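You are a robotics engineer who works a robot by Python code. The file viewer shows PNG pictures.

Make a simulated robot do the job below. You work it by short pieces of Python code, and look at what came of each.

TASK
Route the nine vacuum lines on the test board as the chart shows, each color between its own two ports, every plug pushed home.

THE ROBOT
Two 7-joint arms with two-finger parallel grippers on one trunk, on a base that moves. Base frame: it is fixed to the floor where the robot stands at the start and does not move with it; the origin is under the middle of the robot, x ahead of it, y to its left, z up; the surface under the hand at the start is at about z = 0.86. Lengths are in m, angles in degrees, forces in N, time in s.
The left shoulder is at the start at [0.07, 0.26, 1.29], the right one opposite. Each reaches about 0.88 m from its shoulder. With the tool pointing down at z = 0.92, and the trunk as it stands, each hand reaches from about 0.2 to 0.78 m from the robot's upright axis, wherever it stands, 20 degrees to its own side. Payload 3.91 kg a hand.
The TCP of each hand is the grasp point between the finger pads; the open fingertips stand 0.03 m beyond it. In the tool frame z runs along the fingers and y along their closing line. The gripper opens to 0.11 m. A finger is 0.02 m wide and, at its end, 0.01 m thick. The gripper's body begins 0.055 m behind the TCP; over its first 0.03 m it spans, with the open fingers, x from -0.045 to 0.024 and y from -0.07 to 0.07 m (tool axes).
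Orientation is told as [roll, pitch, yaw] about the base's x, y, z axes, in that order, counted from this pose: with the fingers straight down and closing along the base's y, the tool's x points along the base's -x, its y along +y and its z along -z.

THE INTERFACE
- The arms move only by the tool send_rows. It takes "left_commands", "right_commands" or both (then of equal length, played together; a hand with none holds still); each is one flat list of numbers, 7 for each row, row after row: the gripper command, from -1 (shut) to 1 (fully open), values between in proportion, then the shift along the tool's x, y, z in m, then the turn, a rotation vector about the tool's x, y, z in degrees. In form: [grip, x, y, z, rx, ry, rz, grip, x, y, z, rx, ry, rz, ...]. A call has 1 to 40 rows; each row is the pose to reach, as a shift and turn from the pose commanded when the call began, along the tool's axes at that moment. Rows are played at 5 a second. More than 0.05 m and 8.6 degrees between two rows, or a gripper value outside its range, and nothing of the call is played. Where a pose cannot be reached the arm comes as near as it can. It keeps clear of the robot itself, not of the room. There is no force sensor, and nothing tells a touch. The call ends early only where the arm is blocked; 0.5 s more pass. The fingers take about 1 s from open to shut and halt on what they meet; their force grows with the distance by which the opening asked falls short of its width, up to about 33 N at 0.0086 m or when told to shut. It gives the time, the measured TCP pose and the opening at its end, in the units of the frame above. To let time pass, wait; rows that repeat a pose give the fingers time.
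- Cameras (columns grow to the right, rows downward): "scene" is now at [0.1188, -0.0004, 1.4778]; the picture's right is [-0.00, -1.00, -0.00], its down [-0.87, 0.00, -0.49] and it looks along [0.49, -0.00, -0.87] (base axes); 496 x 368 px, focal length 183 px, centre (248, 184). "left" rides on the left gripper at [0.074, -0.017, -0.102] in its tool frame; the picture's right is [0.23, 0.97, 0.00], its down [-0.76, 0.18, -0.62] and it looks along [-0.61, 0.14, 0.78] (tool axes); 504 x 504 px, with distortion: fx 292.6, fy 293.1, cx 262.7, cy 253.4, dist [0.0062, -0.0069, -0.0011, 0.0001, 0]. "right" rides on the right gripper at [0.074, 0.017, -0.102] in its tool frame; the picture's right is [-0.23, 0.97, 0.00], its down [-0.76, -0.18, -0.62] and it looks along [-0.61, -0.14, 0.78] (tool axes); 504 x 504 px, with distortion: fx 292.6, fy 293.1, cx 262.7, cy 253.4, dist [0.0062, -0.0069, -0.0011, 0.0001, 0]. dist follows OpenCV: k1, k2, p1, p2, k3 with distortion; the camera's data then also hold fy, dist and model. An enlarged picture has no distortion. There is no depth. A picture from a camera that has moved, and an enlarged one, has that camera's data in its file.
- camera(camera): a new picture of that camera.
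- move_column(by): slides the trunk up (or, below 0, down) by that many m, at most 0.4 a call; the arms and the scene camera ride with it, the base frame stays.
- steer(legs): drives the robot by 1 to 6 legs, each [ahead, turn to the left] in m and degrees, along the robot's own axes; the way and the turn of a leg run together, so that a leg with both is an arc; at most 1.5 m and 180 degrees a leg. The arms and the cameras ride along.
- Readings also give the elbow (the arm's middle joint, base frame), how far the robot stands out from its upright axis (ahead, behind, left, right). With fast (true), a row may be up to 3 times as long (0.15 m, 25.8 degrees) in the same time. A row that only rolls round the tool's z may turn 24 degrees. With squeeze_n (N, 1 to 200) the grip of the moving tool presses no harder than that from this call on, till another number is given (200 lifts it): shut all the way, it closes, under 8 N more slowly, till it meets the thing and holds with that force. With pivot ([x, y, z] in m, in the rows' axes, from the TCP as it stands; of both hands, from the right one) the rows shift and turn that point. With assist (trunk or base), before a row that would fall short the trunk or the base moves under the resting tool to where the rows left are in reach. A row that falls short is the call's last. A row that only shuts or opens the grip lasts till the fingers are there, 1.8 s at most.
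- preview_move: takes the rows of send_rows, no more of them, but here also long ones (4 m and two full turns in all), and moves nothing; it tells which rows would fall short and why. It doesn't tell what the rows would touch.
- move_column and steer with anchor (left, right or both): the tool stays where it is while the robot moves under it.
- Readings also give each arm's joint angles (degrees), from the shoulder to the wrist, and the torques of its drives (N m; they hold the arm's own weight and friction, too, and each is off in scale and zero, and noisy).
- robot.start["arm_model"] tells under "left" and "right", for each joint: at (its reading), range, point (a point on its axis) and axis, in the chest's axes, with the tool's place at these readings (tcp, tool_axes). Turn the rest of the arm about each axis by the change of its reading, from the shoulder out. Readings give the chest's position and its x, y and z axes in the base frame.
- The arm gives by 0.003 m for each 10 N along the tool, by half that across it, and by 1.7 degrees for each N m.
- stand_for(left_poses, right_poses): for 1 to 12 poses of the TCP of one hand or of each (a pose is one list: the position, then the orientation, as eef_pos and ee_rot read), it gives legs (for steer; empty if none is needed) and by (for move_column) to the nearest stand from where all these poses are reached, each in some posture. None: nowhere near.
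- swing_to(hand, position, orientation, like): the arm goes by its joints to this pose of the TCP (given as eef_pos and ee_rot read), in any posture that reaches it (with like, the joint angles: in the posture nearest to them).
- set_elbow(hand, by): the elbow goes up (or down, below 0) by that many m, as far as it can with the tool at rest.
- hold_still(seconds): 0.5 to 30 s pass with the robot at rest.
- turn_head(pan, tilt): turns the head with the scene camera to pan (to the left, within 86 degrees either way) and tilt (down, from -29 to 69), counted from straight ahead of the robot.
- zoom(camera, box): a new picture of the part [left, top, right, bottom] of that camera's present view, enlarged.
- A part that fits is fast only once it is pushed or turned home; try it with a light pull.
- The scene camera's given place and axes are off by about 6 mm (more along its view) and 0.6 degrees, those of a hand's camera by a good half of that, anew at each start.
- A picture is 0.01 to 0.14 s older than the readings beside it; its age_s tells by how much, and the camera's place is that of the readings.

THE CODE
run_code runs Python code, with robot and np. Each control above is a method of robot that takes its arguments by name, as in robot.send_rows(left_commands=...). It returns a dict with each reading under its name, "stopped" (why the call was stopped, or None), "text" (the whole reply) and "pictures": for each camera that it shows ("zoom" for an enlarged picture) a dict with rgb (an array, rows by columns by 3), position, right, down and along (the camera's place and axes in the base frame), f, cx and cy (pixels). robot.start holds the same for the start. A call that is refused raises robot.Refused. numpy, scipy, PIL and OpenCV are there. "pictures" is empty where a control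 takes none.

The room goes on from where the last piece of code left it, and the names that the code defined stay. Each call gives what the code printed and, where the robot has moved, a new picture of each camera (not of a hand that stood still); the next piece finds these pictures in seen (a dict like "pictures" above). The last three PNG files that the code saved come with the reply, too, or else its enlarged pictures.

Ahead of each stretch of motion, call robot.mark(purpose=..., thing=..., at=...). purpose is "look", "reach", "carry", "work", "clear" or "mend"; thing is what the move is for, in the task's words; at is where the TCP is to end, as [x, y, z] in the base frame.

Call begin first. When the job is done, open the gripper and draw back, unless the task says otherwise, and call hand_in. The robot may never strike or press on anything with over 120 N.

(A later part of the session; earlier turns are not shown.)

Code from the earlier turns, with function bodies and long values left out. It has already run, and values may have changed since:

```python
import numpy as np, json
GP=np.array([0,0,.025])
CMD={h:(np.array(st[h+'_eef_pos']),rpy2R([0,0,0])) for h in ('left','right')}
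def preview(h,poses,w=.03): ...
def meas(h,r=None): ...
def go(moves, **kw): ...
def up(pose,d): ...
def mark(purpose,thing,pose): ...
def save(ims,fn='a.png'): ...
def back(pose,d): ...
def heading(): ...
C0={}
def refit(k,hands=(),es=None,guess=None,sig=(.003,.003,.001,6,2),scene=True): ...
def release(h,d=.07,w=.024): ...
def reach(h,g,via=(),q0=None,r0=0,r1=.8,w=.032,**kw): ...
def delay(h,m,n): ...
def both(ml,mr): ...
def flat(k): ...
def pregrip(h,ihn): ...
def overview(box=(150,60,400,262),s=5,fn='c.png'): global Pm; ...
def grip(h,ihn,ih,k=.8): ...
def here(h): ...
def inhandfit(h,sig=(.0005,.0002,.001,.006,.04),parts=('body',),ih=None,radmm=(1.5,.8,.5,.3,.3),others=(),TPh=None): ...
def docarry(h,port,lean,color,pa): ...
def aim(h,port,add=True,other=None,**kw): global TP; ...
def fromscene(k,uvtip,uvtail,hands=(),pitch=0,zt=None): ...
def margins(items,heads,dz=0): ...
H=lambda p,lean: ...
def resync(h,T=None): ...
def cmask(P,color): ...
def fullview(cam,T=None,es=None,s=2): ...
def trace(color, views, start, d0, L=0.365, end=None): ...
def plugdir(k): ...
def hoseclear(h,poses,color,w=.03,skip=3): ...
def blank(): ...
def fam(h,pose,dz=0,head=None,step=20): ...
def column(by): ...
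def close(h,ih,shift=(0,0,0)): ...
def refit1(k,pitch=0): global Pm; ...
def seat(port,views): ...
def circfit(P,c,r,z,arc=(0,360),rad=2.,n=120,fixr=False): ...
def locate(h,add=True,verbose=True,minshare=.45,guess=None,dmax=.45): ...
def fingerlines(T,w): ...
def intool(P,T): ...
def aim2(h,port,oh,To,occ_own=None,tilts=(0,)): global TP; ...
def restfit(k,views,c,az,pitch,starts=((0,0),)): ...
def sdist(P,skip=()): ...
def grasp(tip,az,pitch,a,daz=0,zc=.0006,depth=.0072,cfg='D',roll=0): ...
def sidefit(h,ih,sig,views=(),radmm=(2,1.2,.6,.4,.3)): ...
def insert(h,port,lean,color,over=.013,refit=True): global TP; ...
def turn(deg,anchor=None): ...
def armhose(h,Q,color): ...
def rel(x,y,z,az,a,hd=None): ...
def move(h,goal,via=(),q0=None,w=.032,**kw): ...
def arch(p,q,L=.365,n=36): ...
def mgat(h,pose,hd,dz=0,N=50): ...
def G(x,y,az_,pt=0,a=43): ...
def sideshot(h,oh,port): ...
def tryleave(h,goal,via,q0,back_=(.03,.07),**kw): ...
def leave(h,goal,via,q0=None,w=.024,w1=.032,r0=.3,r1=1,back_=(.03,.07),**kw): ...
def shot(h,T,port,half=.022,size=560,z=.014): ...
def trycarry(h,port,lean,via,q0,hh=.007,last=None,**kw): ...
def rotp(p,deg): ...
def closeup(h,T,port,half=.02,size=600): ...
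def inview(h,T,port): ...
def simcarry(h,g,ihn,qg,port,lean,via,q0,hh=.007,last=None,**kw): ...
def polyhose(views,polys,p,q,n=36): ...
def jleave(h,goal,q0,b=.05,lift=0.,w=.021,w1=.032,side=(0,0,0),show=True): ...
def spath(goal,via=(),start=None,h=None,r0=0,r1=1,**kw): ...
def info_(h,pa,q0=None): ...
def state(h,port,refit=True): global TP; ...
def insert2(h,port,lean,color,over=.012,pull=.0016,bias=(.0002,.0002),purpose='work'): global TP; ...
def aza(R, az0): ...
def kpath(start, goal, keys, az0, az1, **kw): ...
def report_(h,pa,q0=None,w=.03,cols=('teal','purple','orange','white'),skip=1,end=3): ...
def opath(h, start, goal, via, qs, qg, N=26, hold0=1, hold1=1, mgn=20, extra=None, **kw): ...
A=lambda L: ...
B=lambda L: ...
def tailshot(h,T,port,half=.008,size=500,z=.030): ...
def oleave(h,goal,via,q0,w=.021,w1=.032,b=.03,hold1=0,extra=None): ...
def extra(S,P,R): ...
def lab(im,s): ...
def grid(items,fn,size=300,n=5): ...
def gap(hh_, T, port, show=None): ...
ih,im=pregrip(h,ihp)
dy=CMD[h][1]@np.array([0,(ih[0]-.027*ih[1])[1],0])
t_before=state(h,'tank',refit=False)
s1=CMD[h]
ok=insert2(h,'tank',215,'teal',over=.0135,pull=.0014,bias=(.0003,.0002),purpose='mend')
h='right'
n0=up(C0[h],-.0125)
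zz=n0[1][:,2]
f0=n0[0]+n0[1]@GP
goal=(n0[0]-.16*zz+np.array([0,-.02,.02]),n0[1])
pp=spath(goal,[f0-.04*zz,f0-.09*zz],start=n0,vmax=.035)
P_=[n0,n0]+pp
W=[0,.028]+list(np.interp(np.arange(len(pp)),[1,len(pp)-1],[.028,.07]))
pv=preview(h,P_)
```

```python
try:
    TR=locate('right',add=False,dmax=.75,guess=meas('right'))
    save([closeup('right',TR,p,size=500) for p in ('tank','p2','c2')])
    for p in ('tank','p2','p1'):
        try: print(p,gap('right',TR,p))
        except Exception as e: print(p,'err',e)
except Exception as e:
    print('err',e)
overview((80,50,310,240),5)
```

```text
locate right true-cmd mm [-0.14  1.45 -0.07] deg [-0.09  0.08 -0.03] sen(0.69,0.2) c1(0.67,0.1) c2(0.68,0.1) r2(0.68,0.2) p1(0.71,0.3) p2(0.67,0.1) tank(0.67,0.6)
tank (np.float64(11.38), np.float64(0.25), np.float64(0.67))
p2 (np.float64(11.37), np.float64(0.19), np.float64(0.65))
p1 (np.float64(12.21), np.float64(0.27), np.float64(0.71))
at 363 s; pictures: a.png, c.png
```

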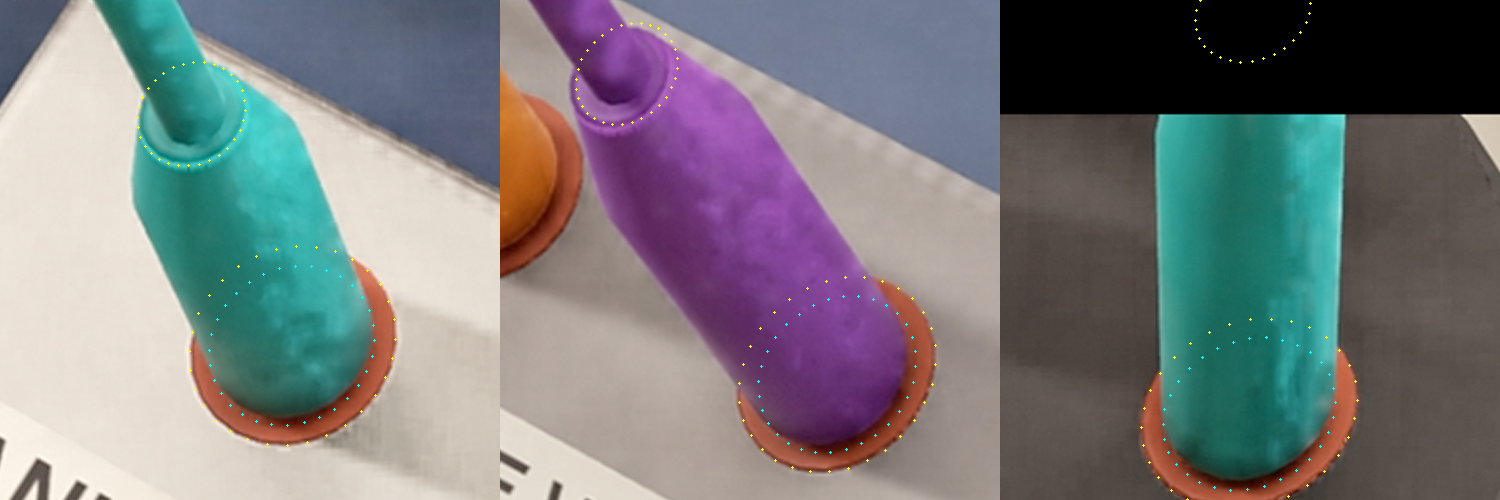

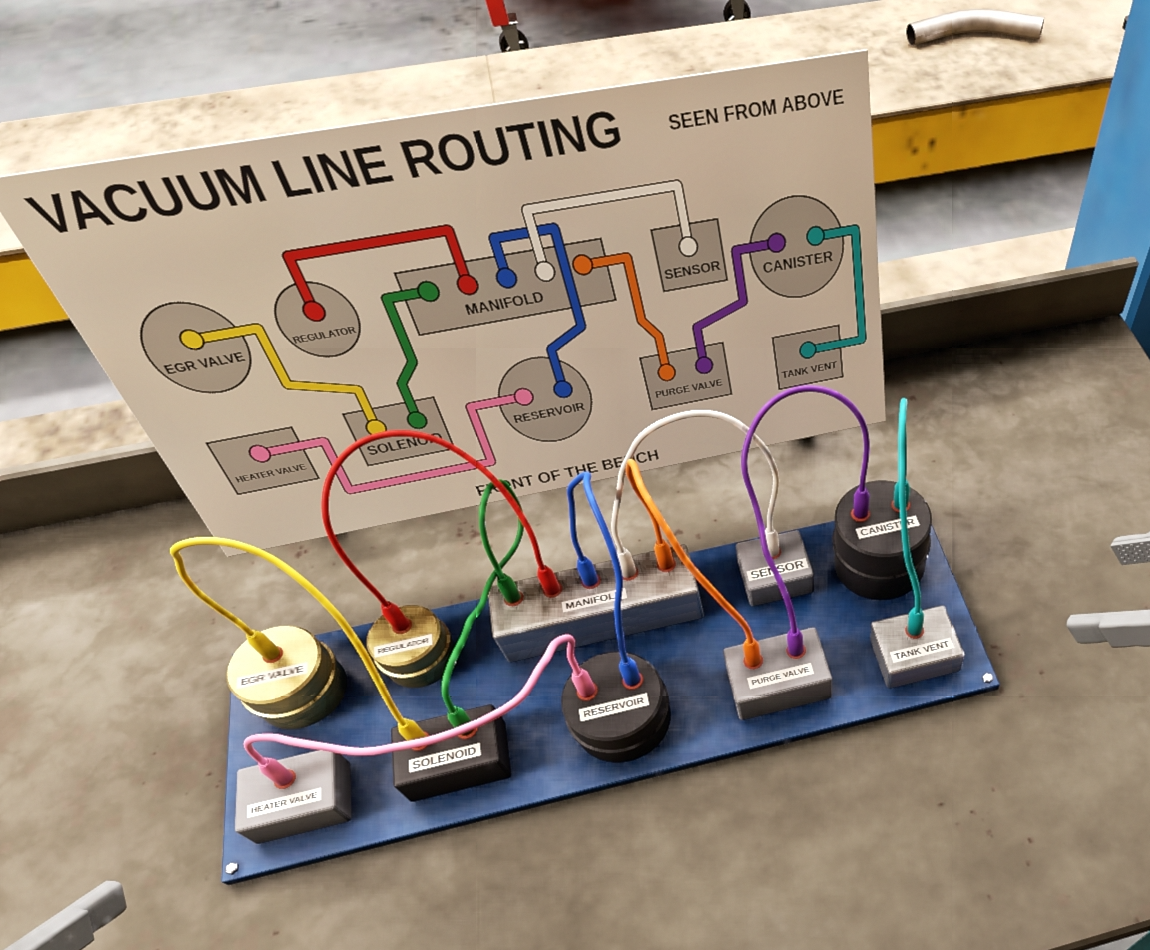

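```python
import inspect
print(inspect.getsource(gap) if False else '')
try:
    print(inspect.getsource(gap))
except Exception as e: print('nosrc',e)
save([closeup('right',TR,p,size=500) for p in ('p1','p2','r2')])
for k in range(2):
    for p in ('p1','p2','r2','tank','sen'):
        try: print(p,gap('right',TR,p))
        except Exception as e: print(p,'err',e)
```

```text
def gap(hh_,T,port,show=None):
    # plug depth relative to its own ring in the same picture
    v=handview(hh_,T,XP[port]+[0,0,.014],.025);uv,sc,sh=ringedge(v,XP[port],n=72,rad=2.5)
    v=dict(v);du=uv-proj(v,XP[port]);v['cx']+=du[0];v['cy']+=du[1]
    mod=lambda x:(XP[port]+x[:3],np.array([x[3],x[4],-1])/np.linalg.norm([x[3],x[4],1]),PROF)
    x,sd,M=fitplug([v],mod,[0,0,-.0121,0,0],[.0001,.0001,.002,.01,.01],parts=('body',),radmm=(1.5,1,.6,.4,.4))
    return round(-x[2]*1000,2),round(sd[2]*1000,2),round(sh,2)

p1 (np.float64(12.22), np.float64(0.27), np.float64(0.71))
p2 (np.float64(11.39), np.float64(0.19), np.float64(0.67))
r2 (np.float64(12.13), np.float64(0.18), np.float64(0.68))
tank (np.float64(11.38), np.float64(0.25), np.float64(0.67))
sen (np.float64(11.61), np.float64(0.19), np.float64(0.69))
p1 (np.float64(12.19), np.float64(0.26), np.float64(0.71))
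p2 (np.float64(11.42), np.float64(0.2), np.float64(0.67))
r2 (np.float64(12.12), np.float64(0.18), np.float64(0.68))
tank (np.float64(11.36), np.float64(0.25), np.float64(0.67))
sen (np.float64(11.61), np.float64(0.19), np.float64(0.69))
at 363 s; pictures: a.png
```

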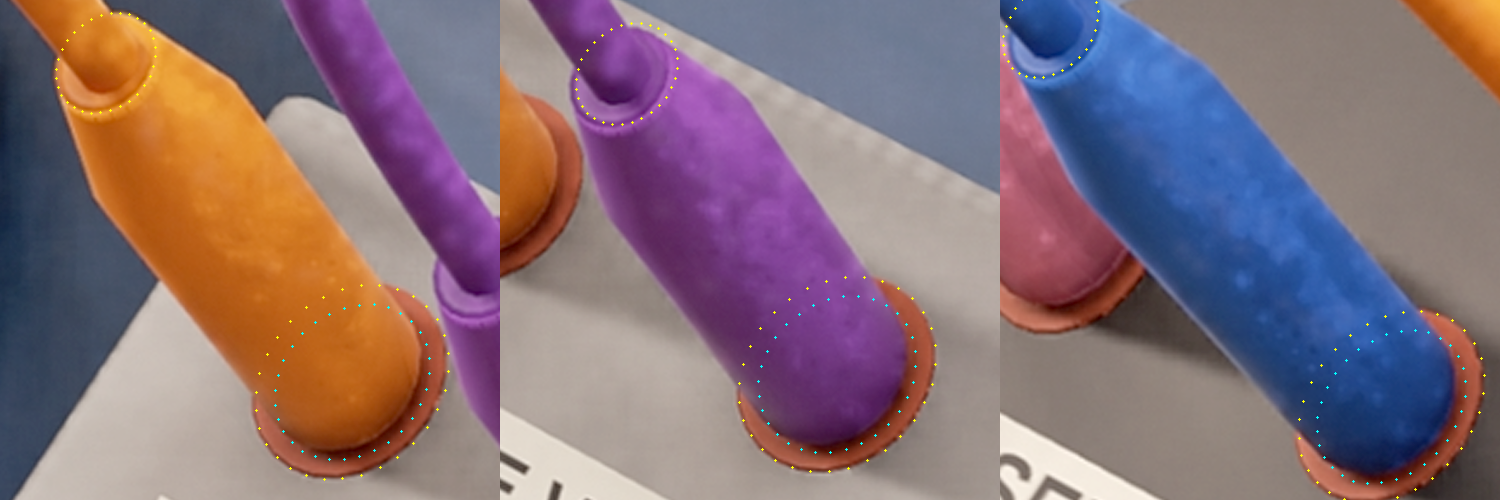

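Request:
hand_in()

```text
Handed in.
```

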